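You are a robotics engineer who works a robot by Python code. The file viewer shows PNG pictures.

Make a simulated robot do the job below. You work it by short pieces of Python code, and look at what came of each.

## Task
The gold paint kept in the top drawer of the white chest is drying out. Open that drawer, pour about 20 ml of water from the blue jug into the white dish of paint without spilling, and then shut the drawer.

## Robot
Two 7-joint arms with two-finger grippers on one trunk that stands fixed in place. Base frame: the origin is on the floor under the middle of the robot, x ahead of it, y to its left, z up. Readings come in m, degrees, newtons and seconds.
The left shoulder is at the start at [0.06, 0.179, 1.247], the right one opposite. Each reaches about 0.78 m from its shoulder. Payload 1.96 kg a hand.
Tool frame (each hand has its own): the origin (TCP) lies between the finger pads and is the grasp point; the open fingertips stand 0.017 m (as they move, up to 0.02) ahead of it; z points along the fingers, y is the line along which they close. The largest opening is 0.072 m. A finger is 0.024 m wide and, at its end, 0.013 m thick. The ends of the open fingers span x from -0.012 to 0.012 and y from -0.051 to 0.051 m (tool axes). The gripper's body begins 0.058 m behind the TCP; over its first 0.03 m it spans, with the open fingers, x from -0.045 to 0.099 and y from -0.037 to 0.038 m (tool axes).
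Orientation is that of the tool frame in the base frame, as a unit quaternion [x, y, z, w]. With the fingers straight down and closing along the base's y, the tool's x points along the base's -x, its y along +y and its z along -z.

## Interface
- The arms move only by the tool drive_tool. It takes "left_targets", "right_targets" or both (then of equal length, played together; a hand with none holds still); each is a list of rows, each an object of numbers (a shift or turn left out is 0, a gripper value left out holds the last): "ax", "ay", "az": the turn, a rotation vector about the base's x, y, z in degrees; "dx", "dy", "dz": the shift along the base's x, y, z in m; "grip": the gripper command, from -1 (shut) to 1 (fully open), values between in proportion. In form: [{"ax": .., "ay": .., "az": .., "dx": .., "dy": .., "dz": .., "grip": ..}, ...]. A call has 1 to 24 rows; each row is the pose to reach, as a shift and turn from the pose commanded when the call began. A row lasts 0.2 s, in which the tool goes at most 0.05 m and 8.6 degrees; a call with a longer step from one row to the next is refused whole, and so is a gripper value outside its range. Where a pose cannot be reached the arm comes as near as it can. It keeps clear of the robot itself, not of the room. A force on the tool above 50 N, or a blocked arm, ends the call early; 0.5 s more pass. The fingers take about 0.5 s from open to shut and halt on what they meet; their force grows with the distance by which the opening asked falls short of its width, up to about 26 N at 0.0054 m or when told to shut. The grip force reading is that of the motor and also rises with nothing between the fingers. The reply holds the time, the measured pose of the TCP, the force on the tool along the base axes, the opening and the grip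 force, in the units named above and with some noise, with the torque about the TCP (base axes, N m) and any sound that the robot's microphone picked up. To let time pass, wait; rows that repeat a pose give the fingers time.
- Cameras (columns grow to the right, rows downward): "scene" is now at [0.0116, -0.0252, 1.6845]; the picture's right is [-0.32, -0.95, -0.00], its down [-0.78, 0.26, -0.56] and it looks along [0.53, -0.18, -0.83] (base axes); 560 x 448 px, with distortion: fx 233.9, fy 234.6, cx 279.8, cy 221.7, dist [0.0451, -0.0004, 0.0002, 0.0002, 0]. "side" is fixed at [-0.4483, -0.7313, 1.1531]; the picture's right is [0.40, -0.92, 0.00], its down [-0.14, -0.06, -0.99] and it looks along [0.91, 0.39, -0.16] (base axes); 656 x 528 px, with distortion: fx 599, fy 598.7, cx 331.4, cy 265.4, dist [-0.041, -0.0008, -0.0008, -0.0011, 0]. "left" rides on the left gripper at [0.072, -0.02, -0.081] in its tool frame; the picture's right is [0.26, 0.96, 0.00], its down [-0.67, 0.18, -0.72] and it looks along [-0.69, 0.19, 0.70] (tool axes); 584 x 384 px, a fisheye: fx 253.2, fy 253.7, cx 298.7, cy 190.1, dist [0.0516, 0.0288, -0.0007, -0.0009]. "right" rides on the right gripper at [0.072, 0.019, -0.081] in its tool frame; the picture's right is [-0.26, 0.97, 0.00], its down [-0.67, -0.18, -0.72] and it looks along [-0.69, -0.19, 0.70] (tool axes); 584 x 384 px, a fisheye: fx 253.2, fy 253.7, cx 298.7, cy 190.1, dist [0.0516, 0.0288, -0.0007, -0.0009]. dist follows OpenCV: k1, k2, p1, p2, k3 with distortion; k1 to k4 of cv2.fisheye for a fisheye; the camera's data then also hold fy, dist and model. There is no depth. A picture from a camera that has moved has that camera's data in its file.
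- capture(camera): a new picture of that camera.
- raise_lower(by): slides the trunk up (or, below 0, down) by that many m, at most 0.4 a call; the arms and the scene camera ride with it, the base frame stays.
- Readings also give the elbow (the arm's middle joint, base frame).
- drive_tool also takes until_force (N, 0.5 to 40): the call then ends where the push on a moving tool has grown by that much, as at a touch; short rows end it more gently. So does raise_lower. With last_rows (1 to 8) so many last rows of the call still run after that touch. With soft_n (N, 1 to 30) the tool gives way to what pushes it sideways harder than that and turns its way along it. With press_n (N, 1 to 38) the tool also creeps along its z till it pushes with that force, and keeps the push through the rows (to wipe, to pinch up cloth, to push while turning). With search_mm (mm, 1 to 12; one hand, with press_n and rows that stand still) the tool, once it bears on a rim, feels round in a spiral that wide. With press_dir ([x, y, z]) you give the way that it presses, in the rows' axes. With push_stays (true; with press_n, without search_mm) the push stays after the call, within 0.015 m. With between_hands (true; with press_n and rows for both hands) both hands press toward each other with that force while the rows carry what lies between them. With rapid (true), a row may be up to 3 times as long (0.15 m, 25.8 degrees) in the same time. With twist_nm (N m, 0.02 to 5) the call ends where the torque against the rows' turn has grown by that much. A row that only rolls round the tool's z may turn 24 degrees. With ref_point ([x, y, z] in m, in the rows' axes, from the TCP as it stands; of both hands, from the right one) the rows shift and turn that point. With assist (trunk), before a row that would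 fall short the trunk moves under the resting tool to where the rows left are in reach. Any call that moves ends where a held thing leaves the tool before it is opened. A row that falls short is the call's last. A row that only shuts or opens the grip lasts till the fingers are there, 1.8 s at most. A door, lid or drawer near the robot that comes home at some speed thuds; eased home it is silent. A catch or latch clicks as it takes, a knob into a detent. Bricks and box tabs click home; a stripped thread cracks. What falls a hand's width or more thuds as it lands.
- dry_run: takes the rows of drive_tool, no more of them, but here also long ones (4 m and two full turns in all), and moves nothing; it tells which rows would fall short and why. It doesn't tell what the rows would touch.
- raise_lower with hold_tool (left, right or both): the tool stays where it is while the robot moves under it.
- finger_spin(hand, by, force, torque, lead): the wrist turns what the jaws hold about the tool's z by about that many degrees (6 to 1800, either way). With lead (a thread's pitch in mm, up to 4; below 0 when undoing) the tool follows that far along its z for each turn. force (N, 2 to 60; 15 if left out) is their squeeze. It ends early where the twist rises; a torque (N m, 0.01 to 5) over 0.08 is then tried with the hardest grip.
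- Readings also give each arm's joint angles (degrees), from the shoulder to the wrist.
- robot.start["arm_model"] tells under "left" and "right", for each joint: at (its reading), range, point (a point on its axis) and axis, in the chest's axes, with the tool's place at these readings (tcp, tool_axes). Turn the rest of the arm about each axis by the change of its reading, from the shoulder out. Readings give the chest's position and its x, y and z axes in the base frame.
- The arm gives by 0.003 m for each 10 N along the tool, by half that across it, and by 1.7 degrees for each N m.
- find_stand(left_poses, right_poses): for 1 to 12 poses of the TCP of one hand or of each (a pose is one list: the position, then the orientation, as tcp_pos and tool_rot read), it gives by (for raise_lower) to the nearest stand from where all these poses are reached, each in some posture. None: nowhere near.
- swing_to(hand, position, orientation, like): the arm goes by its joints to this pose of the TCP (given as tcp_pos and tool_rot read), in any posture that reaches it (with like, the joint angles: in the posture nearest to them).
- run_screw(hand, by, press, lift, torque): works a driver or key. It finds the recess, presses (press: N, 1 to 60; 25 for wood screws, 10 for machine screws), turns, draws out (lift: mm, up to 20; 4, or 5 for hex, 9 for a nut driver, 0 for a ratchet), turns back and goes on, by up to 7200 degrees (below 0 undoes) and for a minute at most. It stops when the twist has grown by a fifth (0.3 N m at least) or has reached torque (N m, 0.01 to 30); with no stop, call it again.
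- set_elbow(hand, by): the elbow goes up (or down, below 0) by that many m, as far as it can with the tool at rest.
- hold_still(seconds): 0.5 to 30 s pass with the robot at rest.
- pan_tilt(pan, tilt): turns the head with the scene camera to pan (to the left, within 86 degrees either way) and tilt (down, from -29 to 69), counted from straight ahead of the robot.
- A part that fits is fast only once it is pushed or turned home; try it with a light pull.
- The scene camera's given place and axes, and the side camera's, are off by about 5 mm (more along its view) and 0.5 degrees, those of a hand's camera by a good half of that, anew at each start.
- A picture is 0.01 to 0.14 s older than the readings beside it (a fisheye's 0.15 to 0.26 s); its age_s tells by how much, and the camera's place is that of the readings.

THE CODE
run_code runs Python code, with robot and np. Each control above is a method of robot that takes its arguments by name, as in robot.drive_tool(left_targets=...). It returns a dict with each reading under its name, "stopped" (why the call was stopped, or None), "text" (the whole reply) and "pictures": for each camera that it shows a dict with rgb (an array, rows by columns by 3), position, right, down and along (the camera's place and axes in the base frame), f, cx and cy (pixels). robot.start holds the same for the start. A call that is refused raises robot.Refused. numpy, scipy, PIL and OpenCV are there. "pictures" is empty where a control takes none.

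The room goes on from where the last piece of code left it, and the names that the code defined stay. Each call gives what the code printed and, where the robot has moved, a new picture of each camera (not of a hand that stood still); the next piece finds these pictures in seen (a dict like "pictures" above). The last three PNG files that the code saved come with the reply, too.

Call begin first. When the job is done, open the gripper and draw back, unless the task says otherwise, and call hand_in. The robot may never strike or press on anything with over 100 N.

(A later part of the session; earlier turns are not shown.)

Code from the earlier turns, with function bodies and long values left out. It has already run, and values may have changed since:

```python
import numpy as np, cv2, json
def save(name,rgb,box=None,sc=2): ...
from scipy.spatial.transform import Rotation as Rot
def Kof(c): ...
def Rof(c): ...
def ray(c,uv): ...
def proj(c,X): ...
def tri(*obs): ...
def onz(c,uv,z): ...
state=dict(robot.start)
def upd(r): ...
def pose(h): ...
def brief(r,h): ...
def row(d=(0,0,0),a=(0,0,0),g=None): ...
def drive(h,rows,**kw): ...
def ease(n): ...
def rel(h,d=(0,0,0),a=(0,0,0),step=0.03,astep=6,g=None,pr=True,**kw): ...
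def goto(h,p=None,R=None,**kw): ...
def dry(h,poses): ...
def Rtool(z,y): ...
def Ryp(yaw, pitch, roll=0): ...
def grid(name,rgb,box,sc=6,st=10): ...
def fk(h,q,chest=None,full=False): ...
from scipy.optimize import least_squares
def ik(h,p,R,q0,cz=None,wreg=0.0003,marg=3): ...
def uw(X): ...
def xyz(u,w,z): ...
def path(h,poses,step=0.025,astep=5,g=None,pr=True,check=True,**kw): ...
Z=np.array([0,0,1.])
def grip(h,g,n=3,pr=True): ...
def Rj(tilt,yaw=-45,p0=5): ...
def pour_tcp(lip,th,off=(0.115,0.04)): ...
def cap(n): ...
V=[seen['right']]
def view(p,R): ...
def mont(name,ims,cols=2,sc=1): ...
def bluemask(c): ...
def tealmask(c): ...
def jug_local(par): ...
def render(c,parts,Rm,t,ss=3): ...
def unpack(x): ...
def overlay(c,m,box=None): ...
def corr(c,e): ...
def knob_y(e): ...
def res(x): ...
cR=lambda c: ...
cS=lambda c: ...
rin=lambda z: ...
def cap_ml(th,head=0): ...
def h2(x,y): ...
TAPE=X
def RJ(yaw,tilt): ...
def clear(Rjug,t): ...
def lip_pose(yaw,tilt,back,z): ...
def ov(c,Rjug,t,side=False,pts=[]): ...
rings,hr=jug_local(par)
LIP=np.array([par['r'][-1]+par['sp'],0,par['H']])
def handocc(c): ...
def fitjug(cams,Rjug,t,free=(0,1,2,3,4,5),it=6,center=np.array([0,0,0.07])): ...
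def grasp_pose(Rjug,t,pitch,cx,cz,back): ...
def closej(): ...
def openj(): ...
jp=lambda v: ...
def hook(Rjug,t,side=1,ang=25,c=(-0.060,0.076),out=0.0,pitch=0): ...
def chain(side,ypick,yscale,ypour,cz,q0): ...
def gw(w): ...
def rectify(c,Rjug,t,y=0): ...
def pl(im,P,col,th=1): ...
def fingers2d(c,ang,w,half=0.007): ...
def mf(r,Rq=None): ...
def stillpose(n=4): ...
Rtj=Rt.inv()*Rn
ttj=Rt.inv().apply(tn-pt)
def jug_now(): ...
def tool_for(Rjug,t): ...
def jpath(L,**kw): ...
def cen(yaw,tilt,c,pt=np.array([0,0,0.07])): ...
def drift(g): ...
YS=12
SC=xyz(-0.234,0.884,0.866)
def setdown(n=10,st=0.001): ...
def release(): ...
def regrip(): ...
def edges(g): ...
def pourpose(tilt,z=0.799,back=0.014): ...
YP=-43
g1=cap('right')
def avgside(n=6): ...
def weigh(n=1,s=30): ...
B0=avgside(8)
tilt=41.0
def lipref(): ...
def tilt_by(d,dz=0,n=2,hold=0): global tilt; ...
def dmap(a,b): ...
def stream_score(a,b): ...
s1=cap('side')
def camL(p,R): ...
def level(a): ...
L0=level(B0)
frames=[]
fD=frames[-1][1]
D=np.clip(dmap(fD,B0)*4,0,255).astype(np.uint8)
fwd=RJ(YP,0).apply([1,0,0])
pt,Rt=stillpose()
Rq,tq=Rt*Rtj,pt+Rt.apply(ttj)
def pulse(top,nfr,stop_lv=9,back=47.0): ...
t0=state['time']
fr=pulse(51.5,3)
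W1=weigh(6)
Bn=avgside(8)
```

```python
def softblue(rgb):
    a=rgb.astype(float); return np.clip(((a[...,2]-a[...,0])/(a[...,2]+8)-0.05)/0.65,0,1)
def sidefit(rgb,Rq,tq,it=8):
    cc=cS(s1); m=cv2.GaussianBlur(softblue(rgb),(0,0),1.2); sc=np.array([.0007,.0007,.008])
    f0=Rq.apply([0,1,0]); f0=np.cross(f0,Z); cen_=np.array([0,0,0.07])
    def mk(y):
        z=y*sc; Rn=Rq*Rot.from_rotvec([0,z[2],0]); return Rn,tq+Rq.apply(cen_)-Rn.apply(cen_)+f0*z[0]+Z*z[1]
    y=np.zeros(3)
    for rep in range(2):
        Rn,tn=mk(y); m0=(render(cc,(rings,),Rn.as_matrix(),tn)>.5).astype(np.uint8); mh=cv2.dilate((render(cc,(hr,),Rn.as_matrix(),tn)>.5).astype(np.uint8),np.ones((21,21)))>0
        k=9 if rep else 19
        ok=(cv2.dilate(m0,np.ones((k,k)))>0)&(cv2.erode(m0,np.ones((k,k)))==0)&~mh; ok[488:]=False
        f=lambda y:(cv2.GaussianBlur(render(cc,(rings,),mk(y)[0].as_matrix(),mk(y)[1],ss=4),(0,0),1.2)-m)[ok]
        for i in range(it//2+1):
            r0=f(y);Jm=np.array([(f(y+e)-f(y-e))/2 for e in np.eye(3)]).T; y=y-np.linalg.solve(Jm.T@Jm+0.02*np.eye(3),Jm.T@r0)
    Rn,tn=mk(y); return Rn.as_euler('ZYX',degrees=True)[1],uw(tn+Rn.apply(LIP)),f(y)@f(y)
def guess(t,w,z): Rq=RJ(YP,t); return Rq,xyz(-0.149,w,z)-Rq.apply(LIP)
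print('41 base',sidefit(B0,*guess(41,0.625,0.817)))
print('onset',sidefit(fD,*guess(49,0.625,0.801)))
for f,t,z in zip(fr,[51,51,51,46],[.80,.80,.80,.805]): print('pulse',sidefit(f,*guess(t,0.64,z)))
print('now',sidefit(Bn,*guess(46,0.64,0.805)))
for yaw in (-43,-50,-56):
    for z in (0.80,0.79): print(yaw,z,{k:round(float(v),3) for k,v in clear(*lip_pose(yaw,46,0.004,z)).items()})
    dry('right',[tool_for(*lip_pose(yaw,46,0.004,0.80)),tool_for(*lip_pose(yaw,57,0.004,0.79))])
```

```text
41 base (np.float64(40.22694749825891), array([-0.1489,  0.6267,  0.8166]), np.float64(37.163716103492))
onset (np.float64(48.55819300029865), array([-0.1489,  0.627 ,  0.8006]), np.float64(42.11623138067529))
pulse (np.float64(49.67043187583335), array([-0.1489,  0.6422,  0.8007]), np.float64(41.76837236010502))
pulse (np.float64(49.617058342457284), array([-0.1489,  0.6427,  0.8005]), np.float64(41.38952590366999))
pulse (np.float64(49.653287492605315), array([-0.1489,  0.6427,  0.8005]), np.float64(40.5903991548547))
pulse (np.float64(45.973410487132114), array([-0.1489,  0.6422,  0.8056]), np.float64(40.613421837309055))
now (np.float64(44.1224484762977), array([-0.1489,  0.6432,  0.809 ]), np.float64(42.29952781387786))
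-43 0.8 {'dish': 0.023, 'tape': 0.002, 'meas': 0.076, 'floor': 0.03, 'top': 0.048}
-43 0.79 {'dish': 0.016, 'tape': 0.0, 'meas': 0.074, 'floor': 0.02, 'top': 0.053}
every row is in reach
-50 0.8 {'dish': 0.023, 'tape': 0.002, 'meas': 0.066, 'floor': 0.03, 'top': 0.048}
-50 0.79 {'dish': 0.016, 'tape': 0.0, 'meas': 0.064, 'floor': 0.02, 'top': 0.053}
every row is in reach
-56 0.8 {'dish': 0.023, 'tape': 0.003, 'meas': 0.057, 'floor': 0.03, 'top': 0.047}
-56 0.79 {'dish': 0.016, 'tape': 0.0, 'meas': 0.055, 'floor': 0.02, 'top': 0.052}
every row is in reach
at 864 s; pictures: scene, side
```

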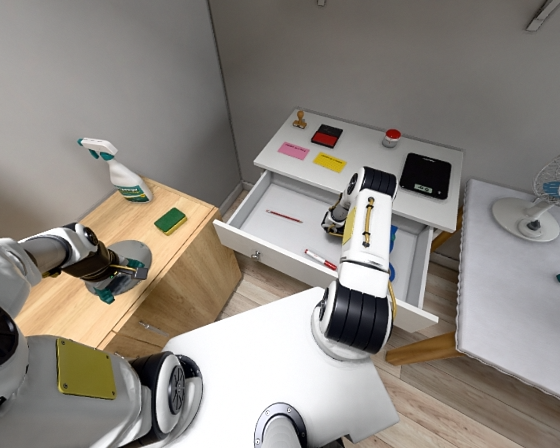

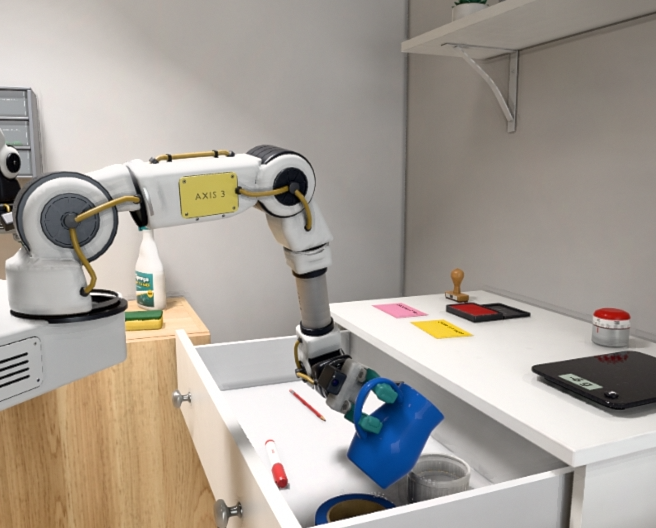

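```python
gN=cap('right')
mont('a.png',[np.clip(g1['rgb'][:300,:450]*1.8,0,255).astype(np.uint8),np.clip(gN['rgb'][:300,:450]*1.8,0,255).astype(np.uint8)],2,1.6)
r=jpath([pourpose(40,0.835,0.008),pourpose(28,0.87),pourpose(15,0.92,0.02),pourpose(4,0.99,0.025)],step=0.005,astep=1.3)
sd=cap('side'); save('b.png',sd['rgb'],(300,430,490,528),7)
```

```text
t 872.6 stop None p [ 0.2417 -0.4723  0.9471] q [ 0.621 -0.345 -0.185  0.68 ] F [ 0.2  0.7 -6. ] T [ 0.2   0.24 -0.02] w 0.0234 gf 0.0 
  j [  36.5   52.5   10.3  112.8  101.7 -100.9   91. ] el [ 0.2558 -0.3137  1.2399]
  uw [-0.1631  0.5049  0.9471]
at 873 s; pictures: scene, right, side, a.png, b.png
```

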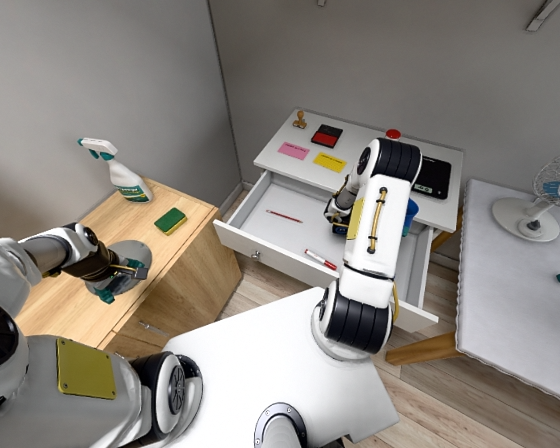

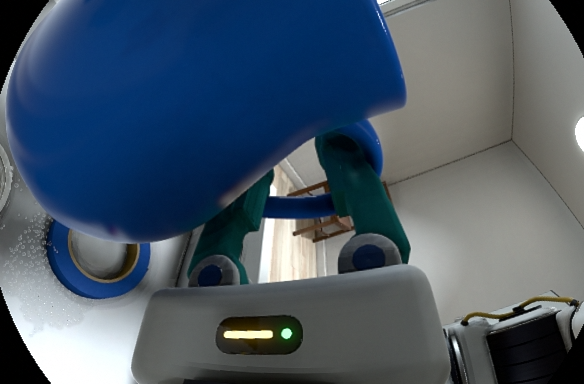

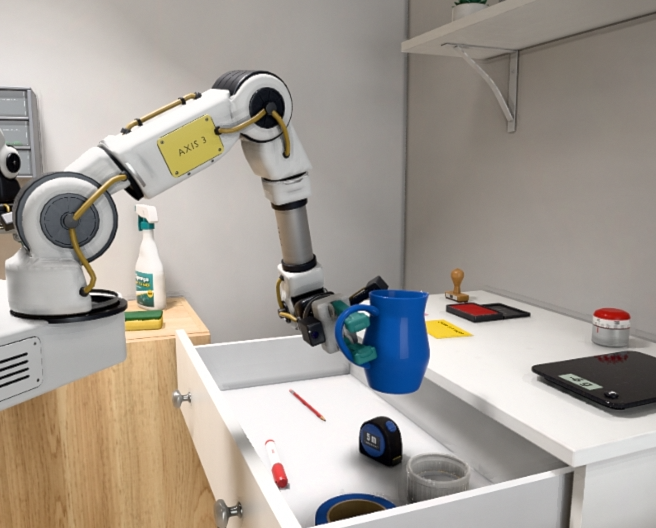

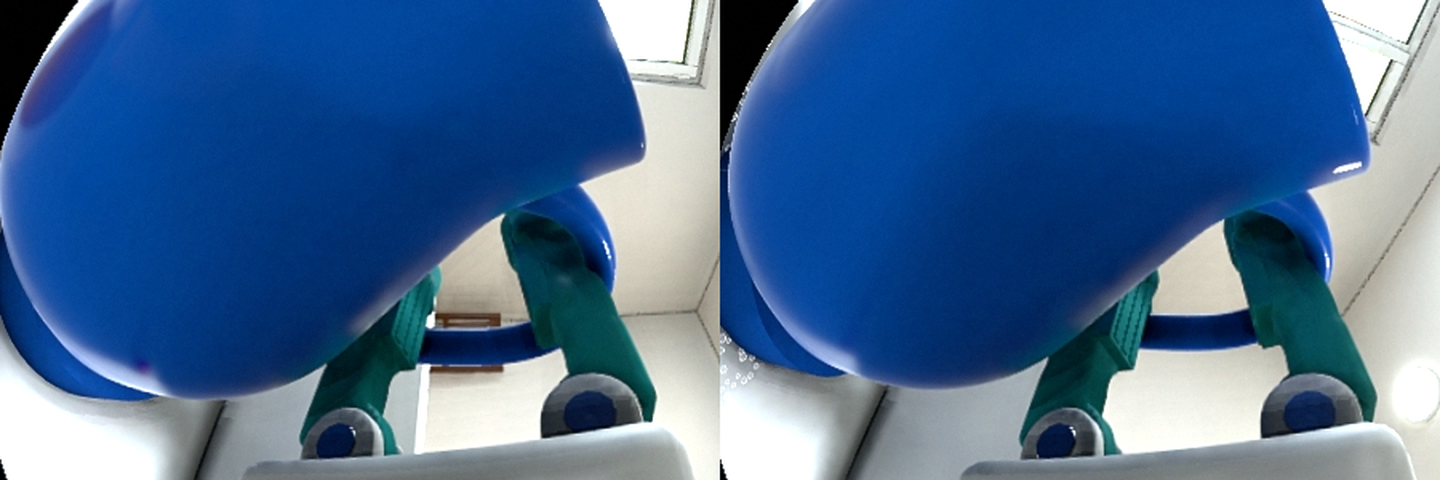

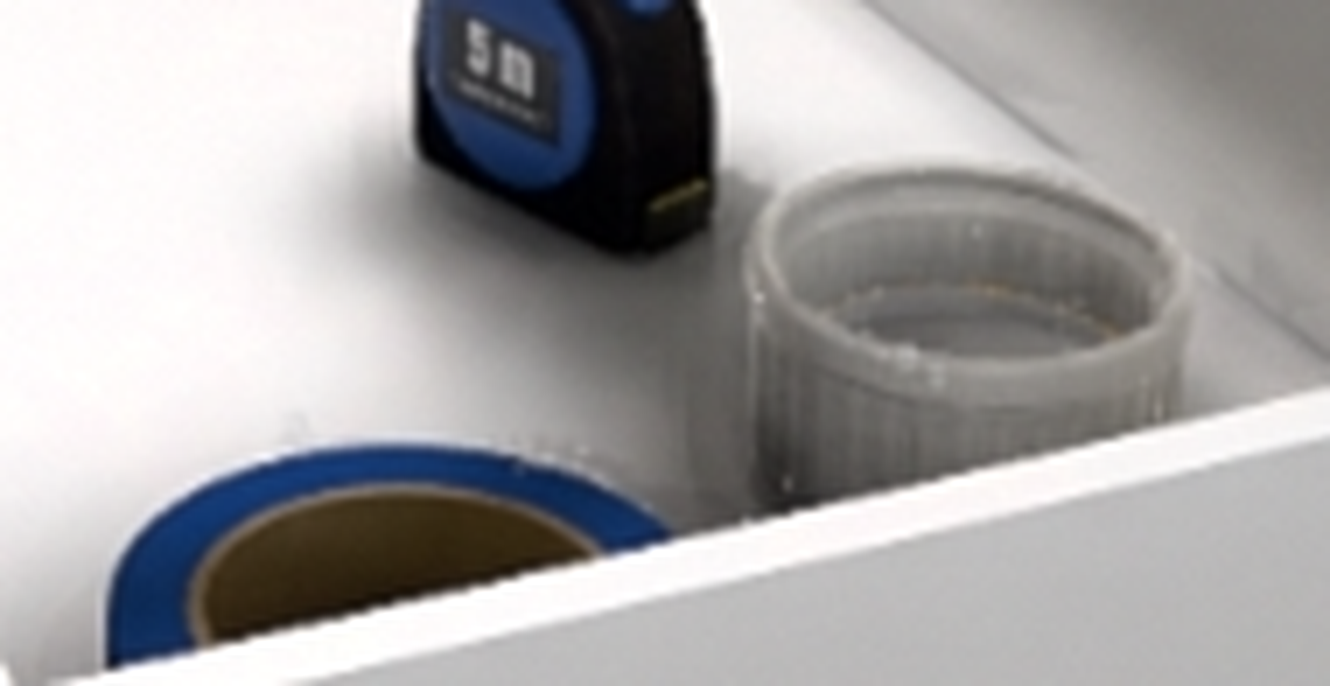

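```python
gB=seen['right']; save('a.png',gB['rgb'],(0,140,160,340),6)
pt,Rt=stillpose(2); g1=cap('right'); s1=cap('side')
Rq,tq=Rt*Rtj,pt+Rt.apply(ttj); print(Rq.as_euler('ZYX',degrees=True),sidefit(s1['rgb'],Rq,tq),uw(tq+Rq.apply(LIP)))
r=jpath([(RJ(-25,2),xyz(-0.15,0.62,0.897)),(RJ(0,2),xyz(-0.18,0.74,0.897)),(RJ(YS,2),SC+Z*0.03),(RJ(YS,2),SC+Z*0.004)],step=0.009,astep=2)
r=setdown(12)
release()
robot.hold_still(seconds=1); g=cap('right'); save('b.png',g['rgb'],(0,100,450,384),3)
```

```text
[-42.9564   4.2118  -0.0816] (np.float64(1.571295648131115), array([-0.1509,  0.6118,  0.9935]), np.float64(65.97659601339116)) [-0.1509  0.6139  0.9892]
t 884.9 stop None p [ 0.4077 -0.8095  0.9482] q [ 0.711 -0.032  0.163  0.683] F [-0.2  0.  -5.5] T [-0.07  0.29 -0.02] w 0.0228 gf 0.0 
  j [ 53.   79.8  -4.6  47.6  39.4 -41.9  79.8] el [ 0.2197 -0.3991  1.1162]
  uw [-0.2841  0.8607  0.9482]
   0 [-0.25 -0.32 -5.22] [-0.2328  0.8845  0.8683]
   1 [ 0.03 -0.04 -5.5 ] [-0.2337  0.8838  0.8672]
   2 [ 0.03 -0.4  -5.27] [-0.2344  0.8835  0.8663]
   3 [ 0.19  0.32 -5.11] [-0.2327  0.8842  0.8652]
   4 [ 0.1  -0.2  -2.88] [-0.2327  0.8844  0.8651]
free? [-0.13, -0.01, -0.05] 0.0101
at 897 s; pictures: scene, right, side, a.png, b.png
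```

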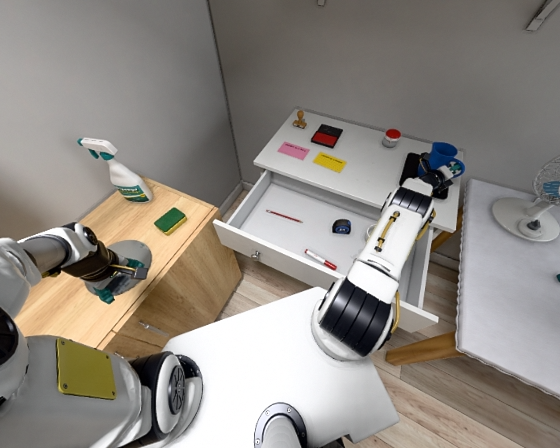

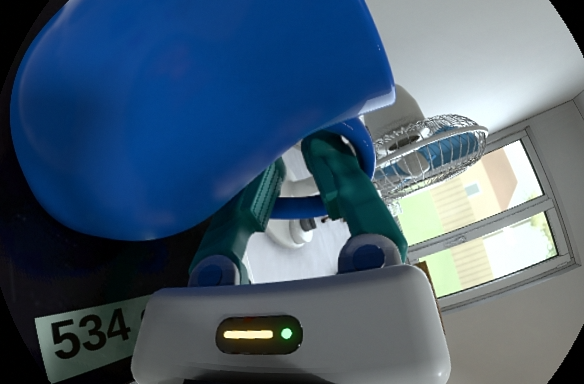

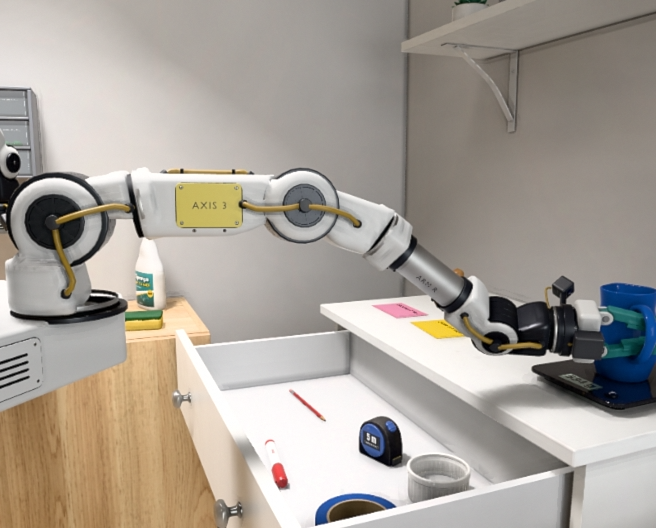

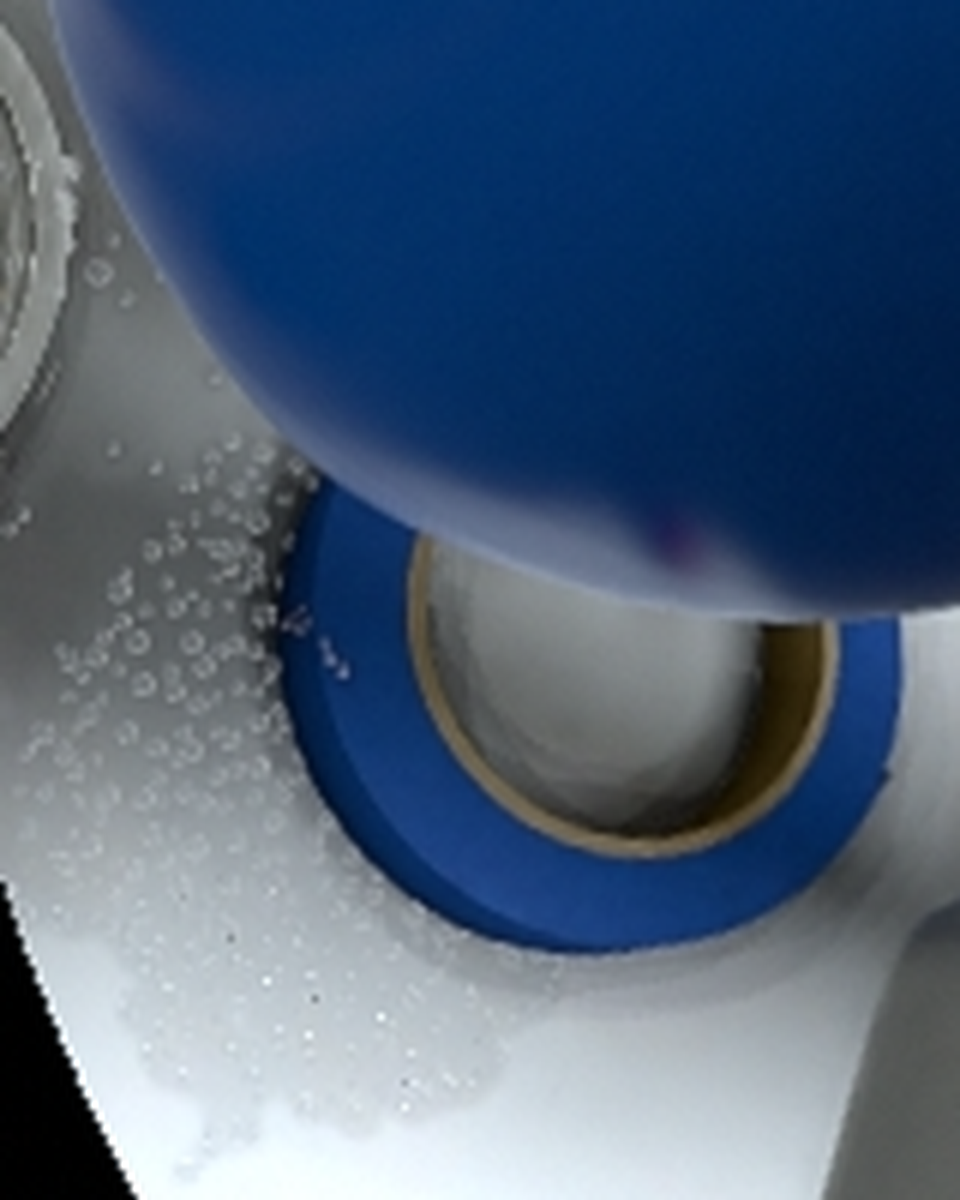

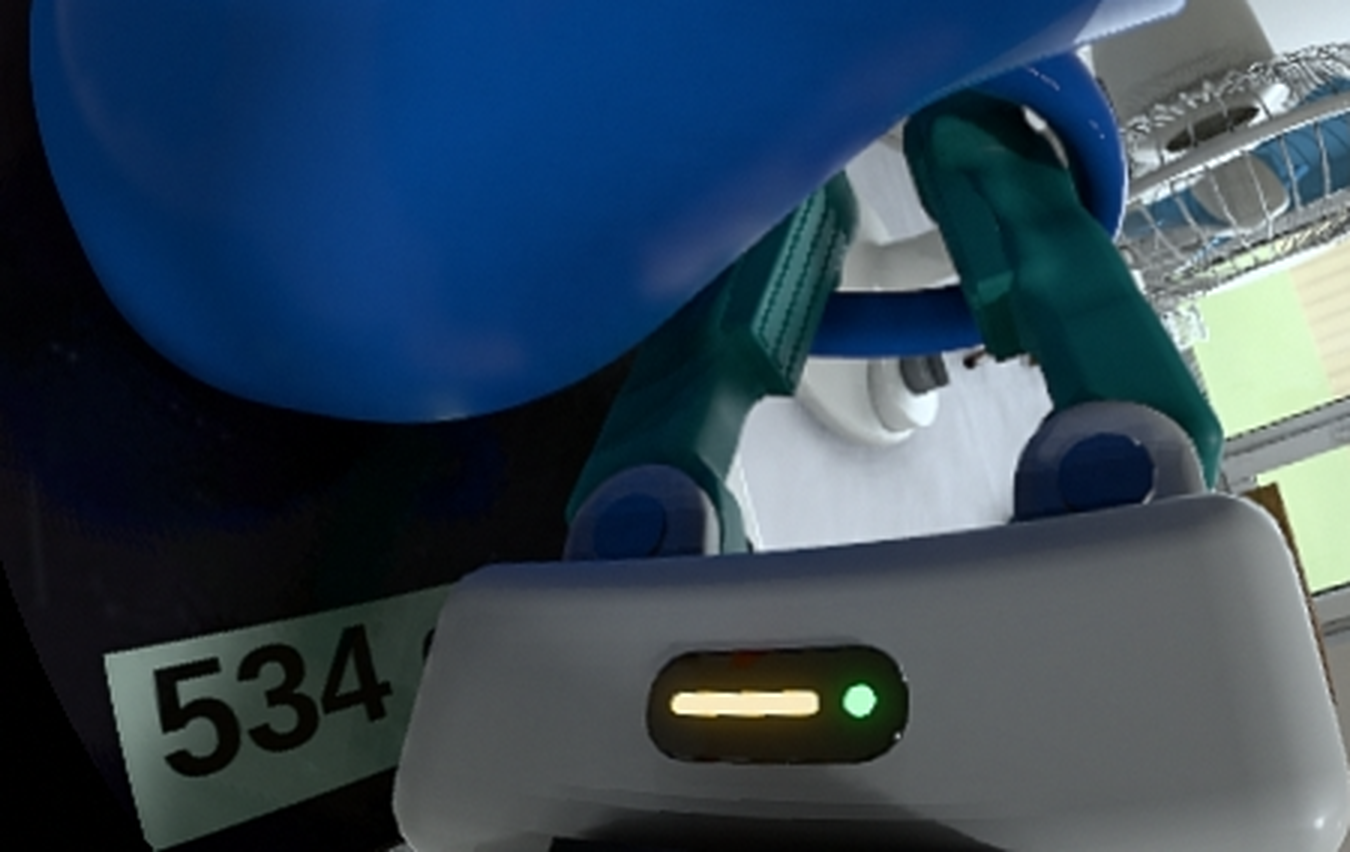

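```python
r=grip('right',-1,3,pr=False)
pt,Rt=stillpose(3); g,sd=cap('right'),cap('side')
Rq,tq=Rt*Rtj,pt+Rt.apply(ttj)
RJS,JS,e=fitjug([(g,'right')],RJ(YS,0),np.r_[tq[:2],0.865]+RJ(YS,0).apply([0.002,-0.003,0]),free=(0,1,5),it=8); print(RJS.as_euler('ZYX',degrees=True),uw(JS),e,RJS.inv().apply(pt-JS))
save('a.png',ov(g,RJS,JS),(0,0,450,290),2.5)
hook_scale=(pt,Rt)
RS=RJ(YS,0)
r=drive('right',[row(RS.apply([-0.001,0,0.003])*k) for k in (.5,1,1,1,1)]); print(mf(r,RS))
for i in range(9):
    d=RS.apply([0,0.005,0]); r=drive('right',[row(d*k) for k in (.33,.66,1,1,1,1,1)]); F=mf(r,RS); print(i,F)
    if np.linalg.norm(F)>1.0: break
```

```text
[17.5171  0.      0.    ] [-0.2309  0.8858  0.865 ] 2604.322521905845 [-0.0595 -0.0006  0.0808]
[-0.1452 -0.4905  0.06  ]
0 [-0.0808  0.2932  0.03  ]
1 [ 0.0981 -0.164  -0.07  ]
2 [ 0.1439  0.3886 -0.25  ]
3 [-0.163   0.1471 -0.19  ]
4 [ 0.0162  0.3646 -0.06  ]
5 [ 0.2267 -0.2322 -0.09  ]
6 [-0.1473 -0.0198  0.05  ]
7 [-0.0718 -0.0972 -0.1   ]
8 [ 0.2445 -0.052  -0.25  ]
at 914 s; pictures: scene, right, side, a.png
```

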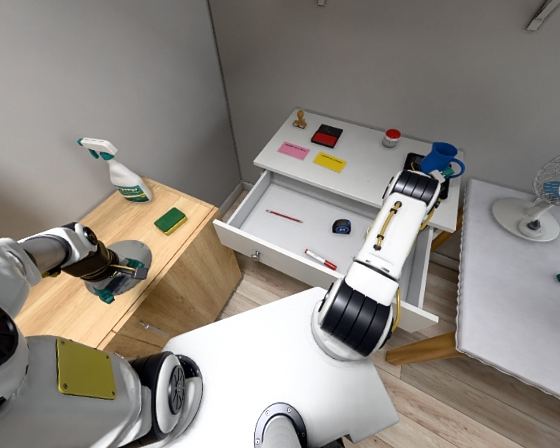

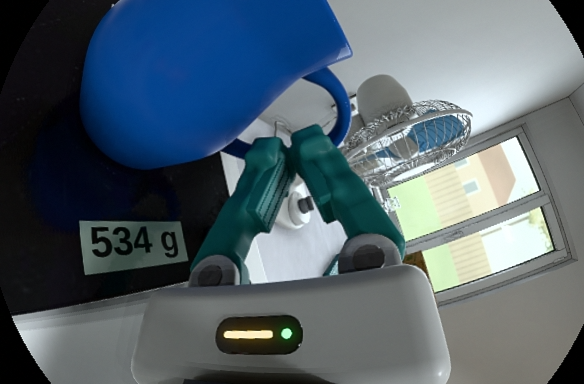

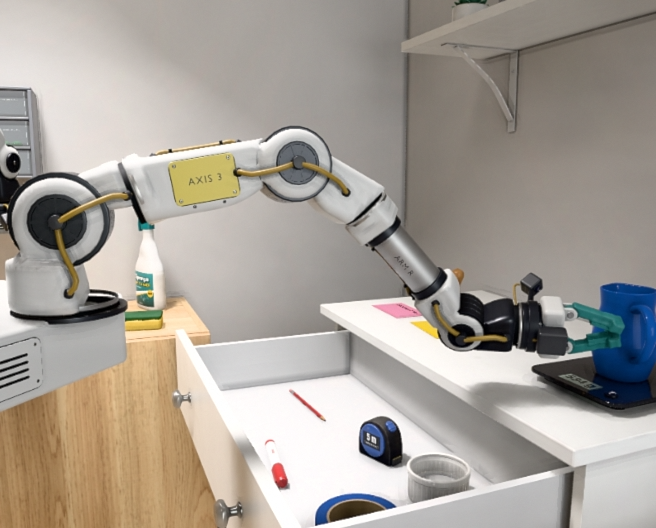

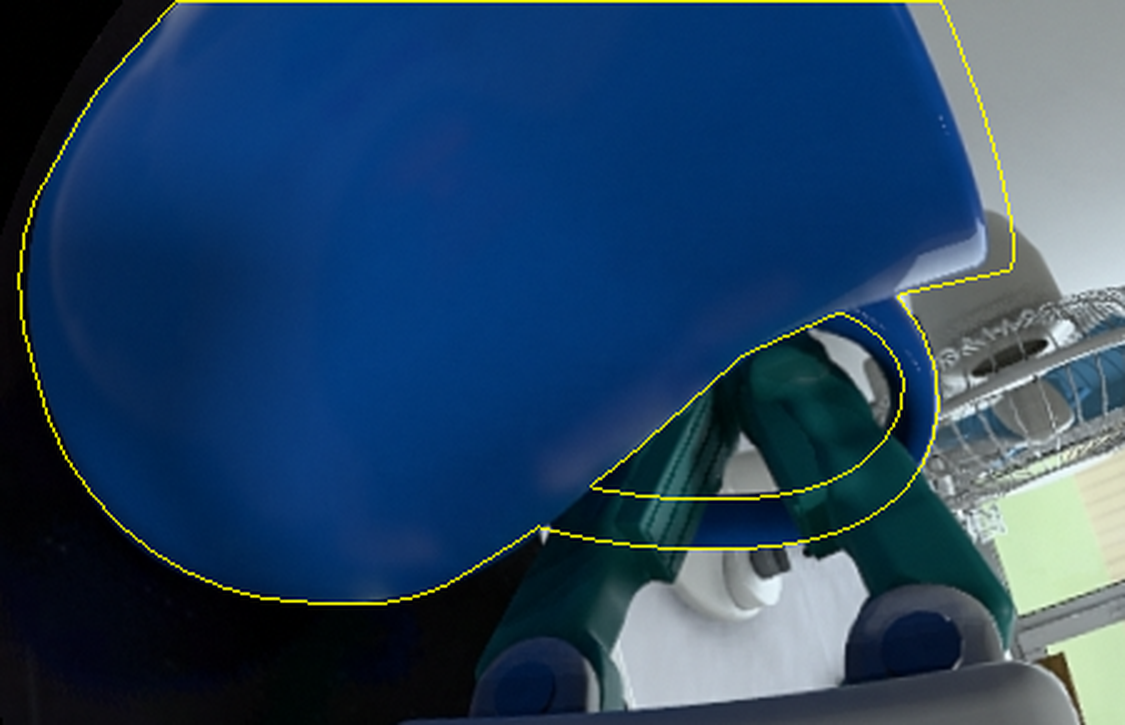

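```python
out_scale=pose('right'); g_out=seen['right']
p,R=out_scale
r=path('right',[(p+RS.apply([0,0.04,0.02]),R),(xyz(-0.15,0.68,0.98),Ryp(-75,15,140)),(xyz(-0.10,0.58,0.94),Rj(35,yaw=-75))],step=0.02,astep=5)
grip('right',1,3,pr=False)
view(xyz(-0.08,0.55,0.88),Rj(45,yaw=-80))
view(xyz(-0.10,0.55,0.81),Rj(45,yaw=-70))
save('a.png',V[-2]['rgb'],(200,0,500,280),4); save('b.png',V[-1]['rgb'],sc=2.5)
```

```text
t 919.2 stop None p [ 0.34   -0.4812  0.9396] q [ 0.718 -0.555  0.331  0.259] F [-0.1 -0.2 -0.1] T [ 0.   -0.02  0.  ] w 0.0001 gf 24.6 
  j [ 56.4  25.   23.4 133.8  62.  -42.6 146.5] el [ 0.1535 -0.2914  1.3324]
  uw [-0.0998  0.5807  0.9396]
12 [-0.0796  0.5491  0.881 ] [ 54.2  33.6  24.  132.7  68.2 -42.3 148.3]
13 [-0.1019  0.5503  0.8098] [ 60.7  49.3  20.8 130.1  38.4 -45.9 158.7]
at 924 s; pictures: scene, right, side, a.png, b.png
```

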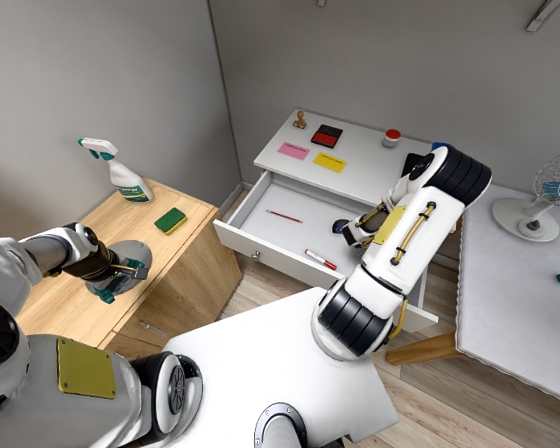

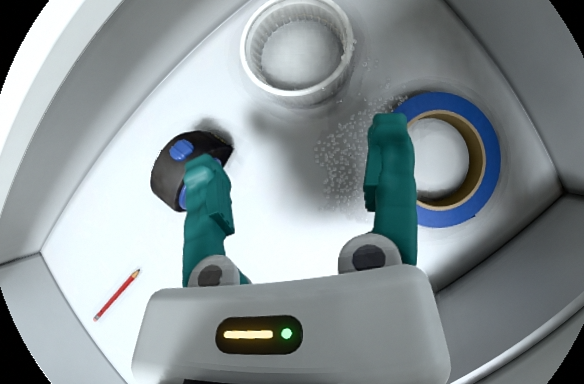

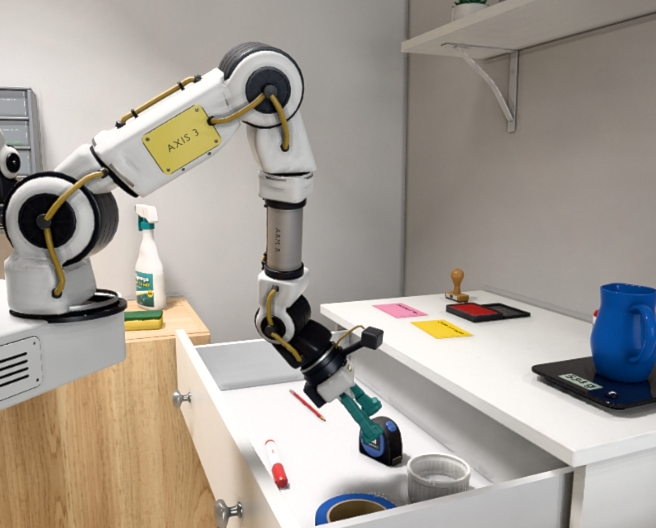

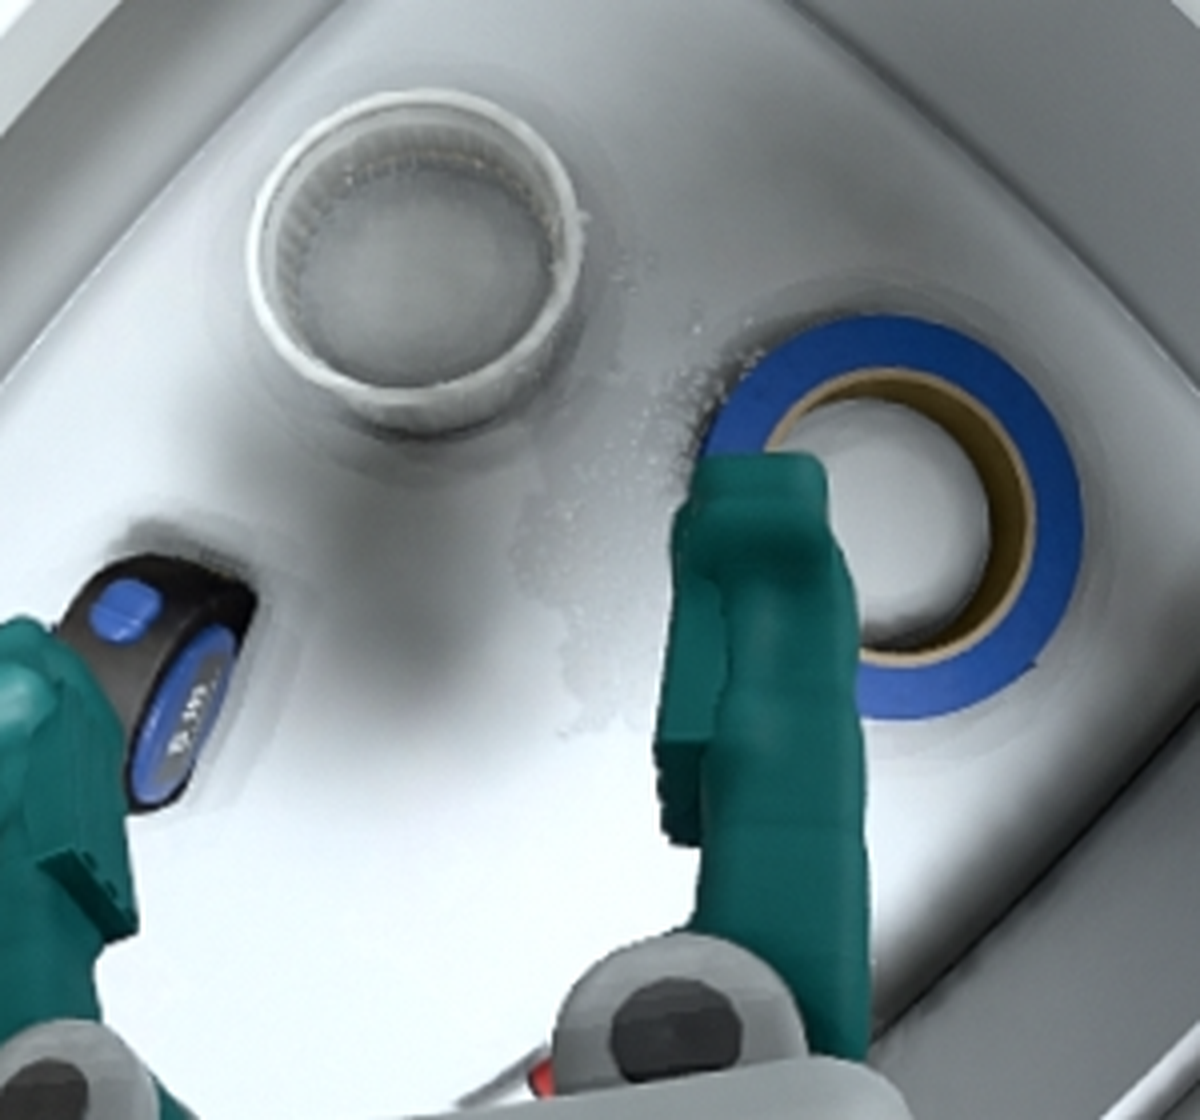

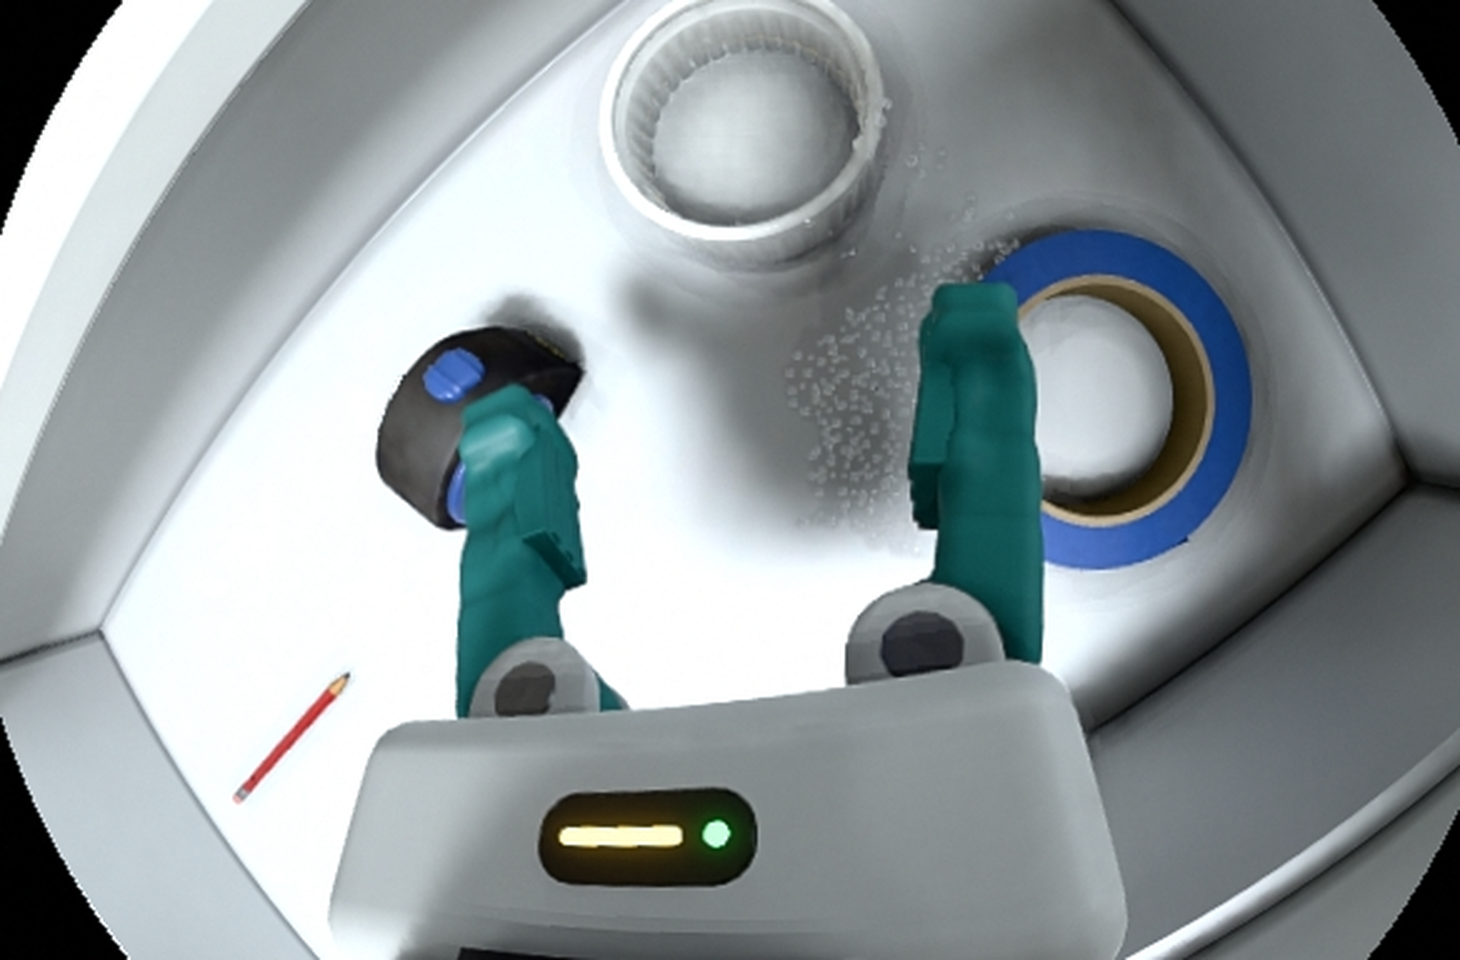

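```python
view(xyz(-0.125,0.50,0.80),Rj(45,yaw=-55))
Bq=avgside(12)
np.set_printoptions(precision=2,suppress=True,linewidth=200)
for nm,B in [('before',B0),('after',Bn),('after2',Bq)]:
    a=B[464:480,429:445]; print(nm,'R-B',(a[...,0]-a[...,2]).mean(axis=1)); print('    lum',a.mean(axis=(1,2)).round(0))
np.set_printoptions(precision=4)
mont('a.png',[B0[448:492,402:474],Bq[448:492,402:474]],1,14)
save('b.png',V[-1]['rgb'],(180,0,480,280),4)
```

```text
14 [-0.124   0.4996  0.8001] [ 80.5  52.8  24.4 140.6  11.2 -51.2 152.5]
before R-B [  9.42   8.8    8.41   8.01   7.7    9.21  18.32  41.12  71.6   94.05 103.56 106.27 107.24 107.25 103.02  88.43]
    lum [98. 90. 83. 77. 75. 70. 60. 56. 71. 78. 80. 83. 86. 89. 93. 98.]
after R-B [ 4.27  4.05  3.83  3.87  5.07  8.38 12.26 11.98  7.91  4.06  2.54  2.77  3.41  3.97  4.27  4.39]
    lum [114. 109. 105.  99.  96.  93.  95. 106. 106. 101.  97.  97. 105. 108. 110. 116.]
after2 R-B [7.88 7.91 7.66 7.39 7.08 7.06 7.04 6.54 5.3  4.06 3.54 4.01 4.67 5.32 5.84 6.54]
    lum [160. 155. 150. 143. 135. 132. 130. 136. 136. 126. 124. 154. 176. 183. 187. 194.]
at 932 s; pictures: scene, right, side, a.png, b.png
```

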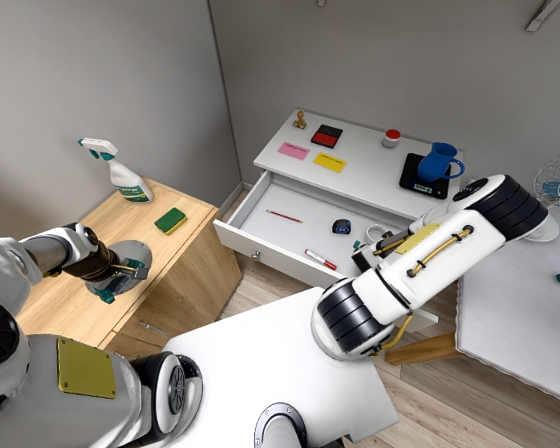

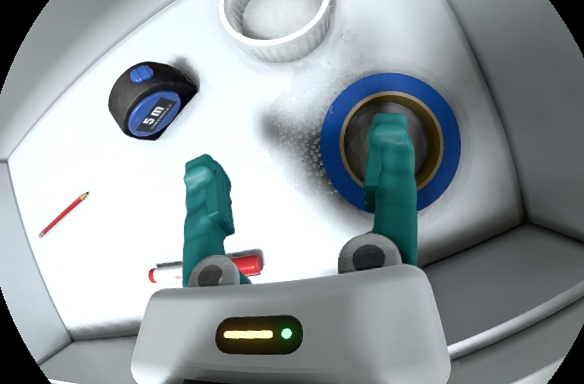

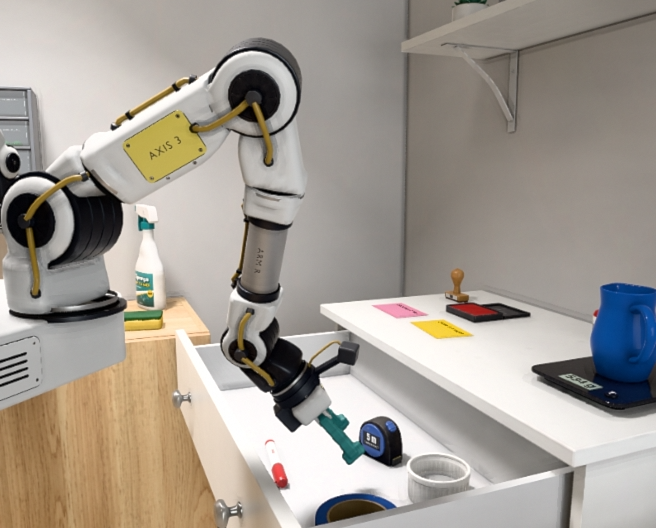

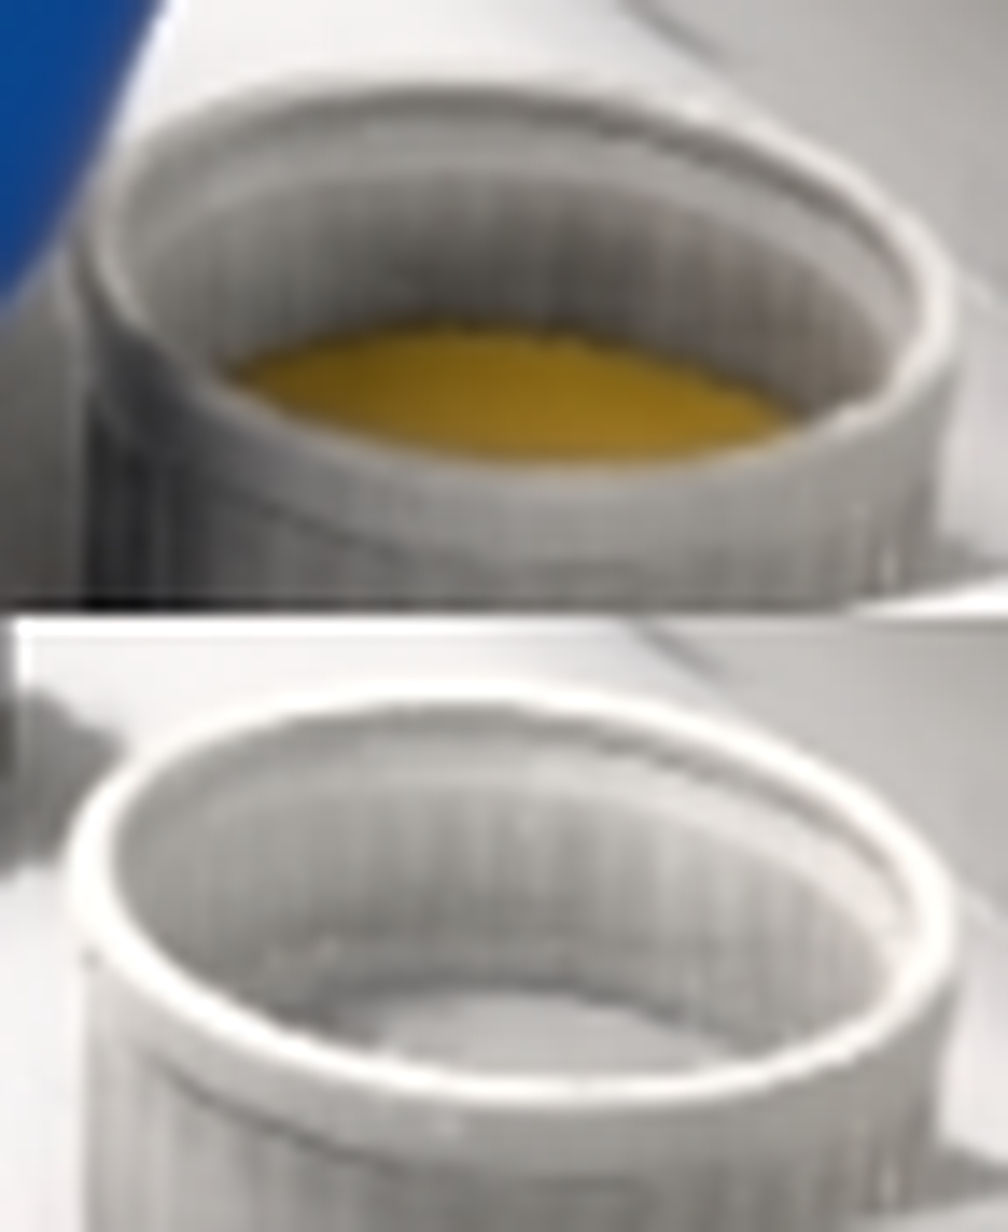

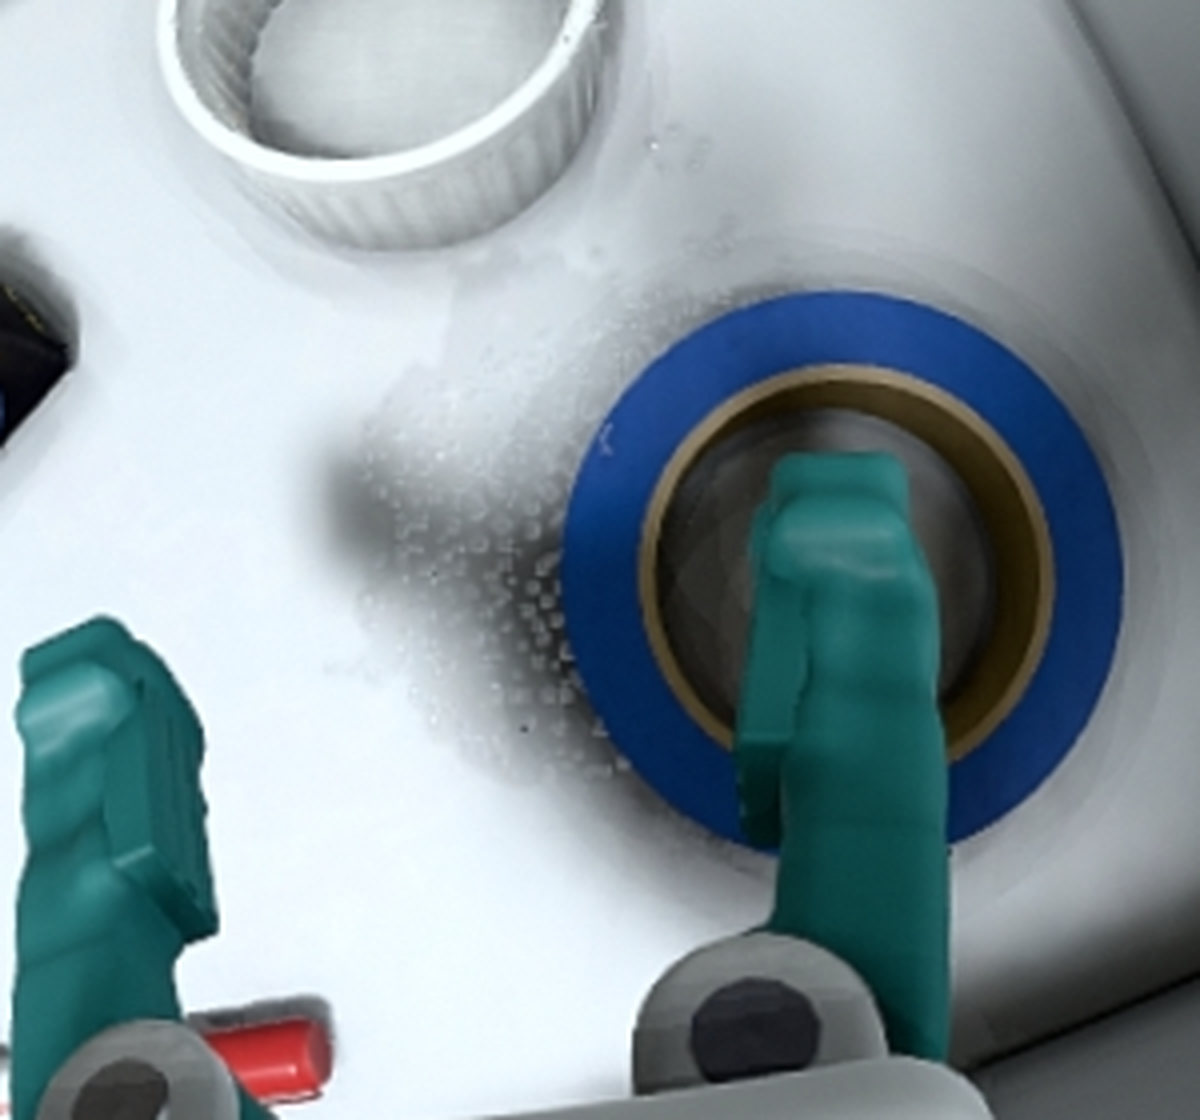

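```python
def tape_fit(c,c0):
    m=bluemask(c); cc=cR(c); ys,xs=np.nonzero(cv2.morphologyEx(m,cv2.MORPH_OPEN,np.ones((2,2))))
    n=cv2.fisheye.undistortPoints(np.c_[xs,ys].astype(float).reshape(-1,1,2),Kof(cc),np.array(cc['dist'],float))[:,0]
    d=np.c_[n,np.ones(len(n))]@Rof(cc).T; P=cc['position']+d*((0.7216-cc['position'][2])/d[:,2])[:,None]
    P=P[np.linalg.norm(P[:,:2]-c0[:2],axis=1)<0.075][:,:2]
    s=least_squares(lambda x:np.linalg.norm(P-x[:2],axis=1)-x[2],np.r_[c0[:2],0.048],loss='soft_l1',f_scale=0.006); return np.r_[s.x[:2],0.7216],s.x[2]
T0,rr=tape_fit(V[-1],TAPE); print(uw(T0),rr,uw(TAPE))
X_=np.array([1.,0,0]); Rtape=Ryp(-90,75,180); ptape=T0+X_*0.047; ptape[2]=0.7215
r=dry('right',[(ptape+Z*0.09,Rtape),(ptape,Rtape),(ptape-X_*0.065,Rtape)])
if 'every row' in r['text']:
    r=path('right',[(ptape+Z*0.10+Rtape.apply([0,0,-0.01]),Rtape)],step=0.012,astep=4,g=gw(0.04))
    r=goto('right',ptape+Rtape.apply([0,0,-0.035]),Rtape,step=0.008,until_force=3)
```

```text
[-0.1876  0.4944  0.7216] 0.04775613935883939 [-0.1865  0.4974  0.7216]
every row is in reach
t 934.3 stop None p [ 0.2647 -0.4804  0.8311] q [-0.699  0.703 -0.094 -0.095] F [0.1 0.1 0.4] T [0. 0. 0.] w 0.0401 gf 0.0 
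  j [ 67.4  38.2  17.1 124.4 105.4 -20.  106.9] el [ 0.1418 -0.3533  1.2938]
  uw [-0.1525  0.5269  0.8311]
t 937.9 stop None p [ 0.2632 -0.4734  0.7547] q [ 0.703 -0.7    0.09   0.09 ] F [-0.3 -0.4 -0.5] T [ 0.03 -0.03  0.04] w 0.0401 gf 0.0 
  j [ 59.9  52.6   9.1 118.8  77.5 -15.9 136.1] el [ 0.1823 -0.3766  1.2382]
at 938 s; pictures: scene, right, side
```

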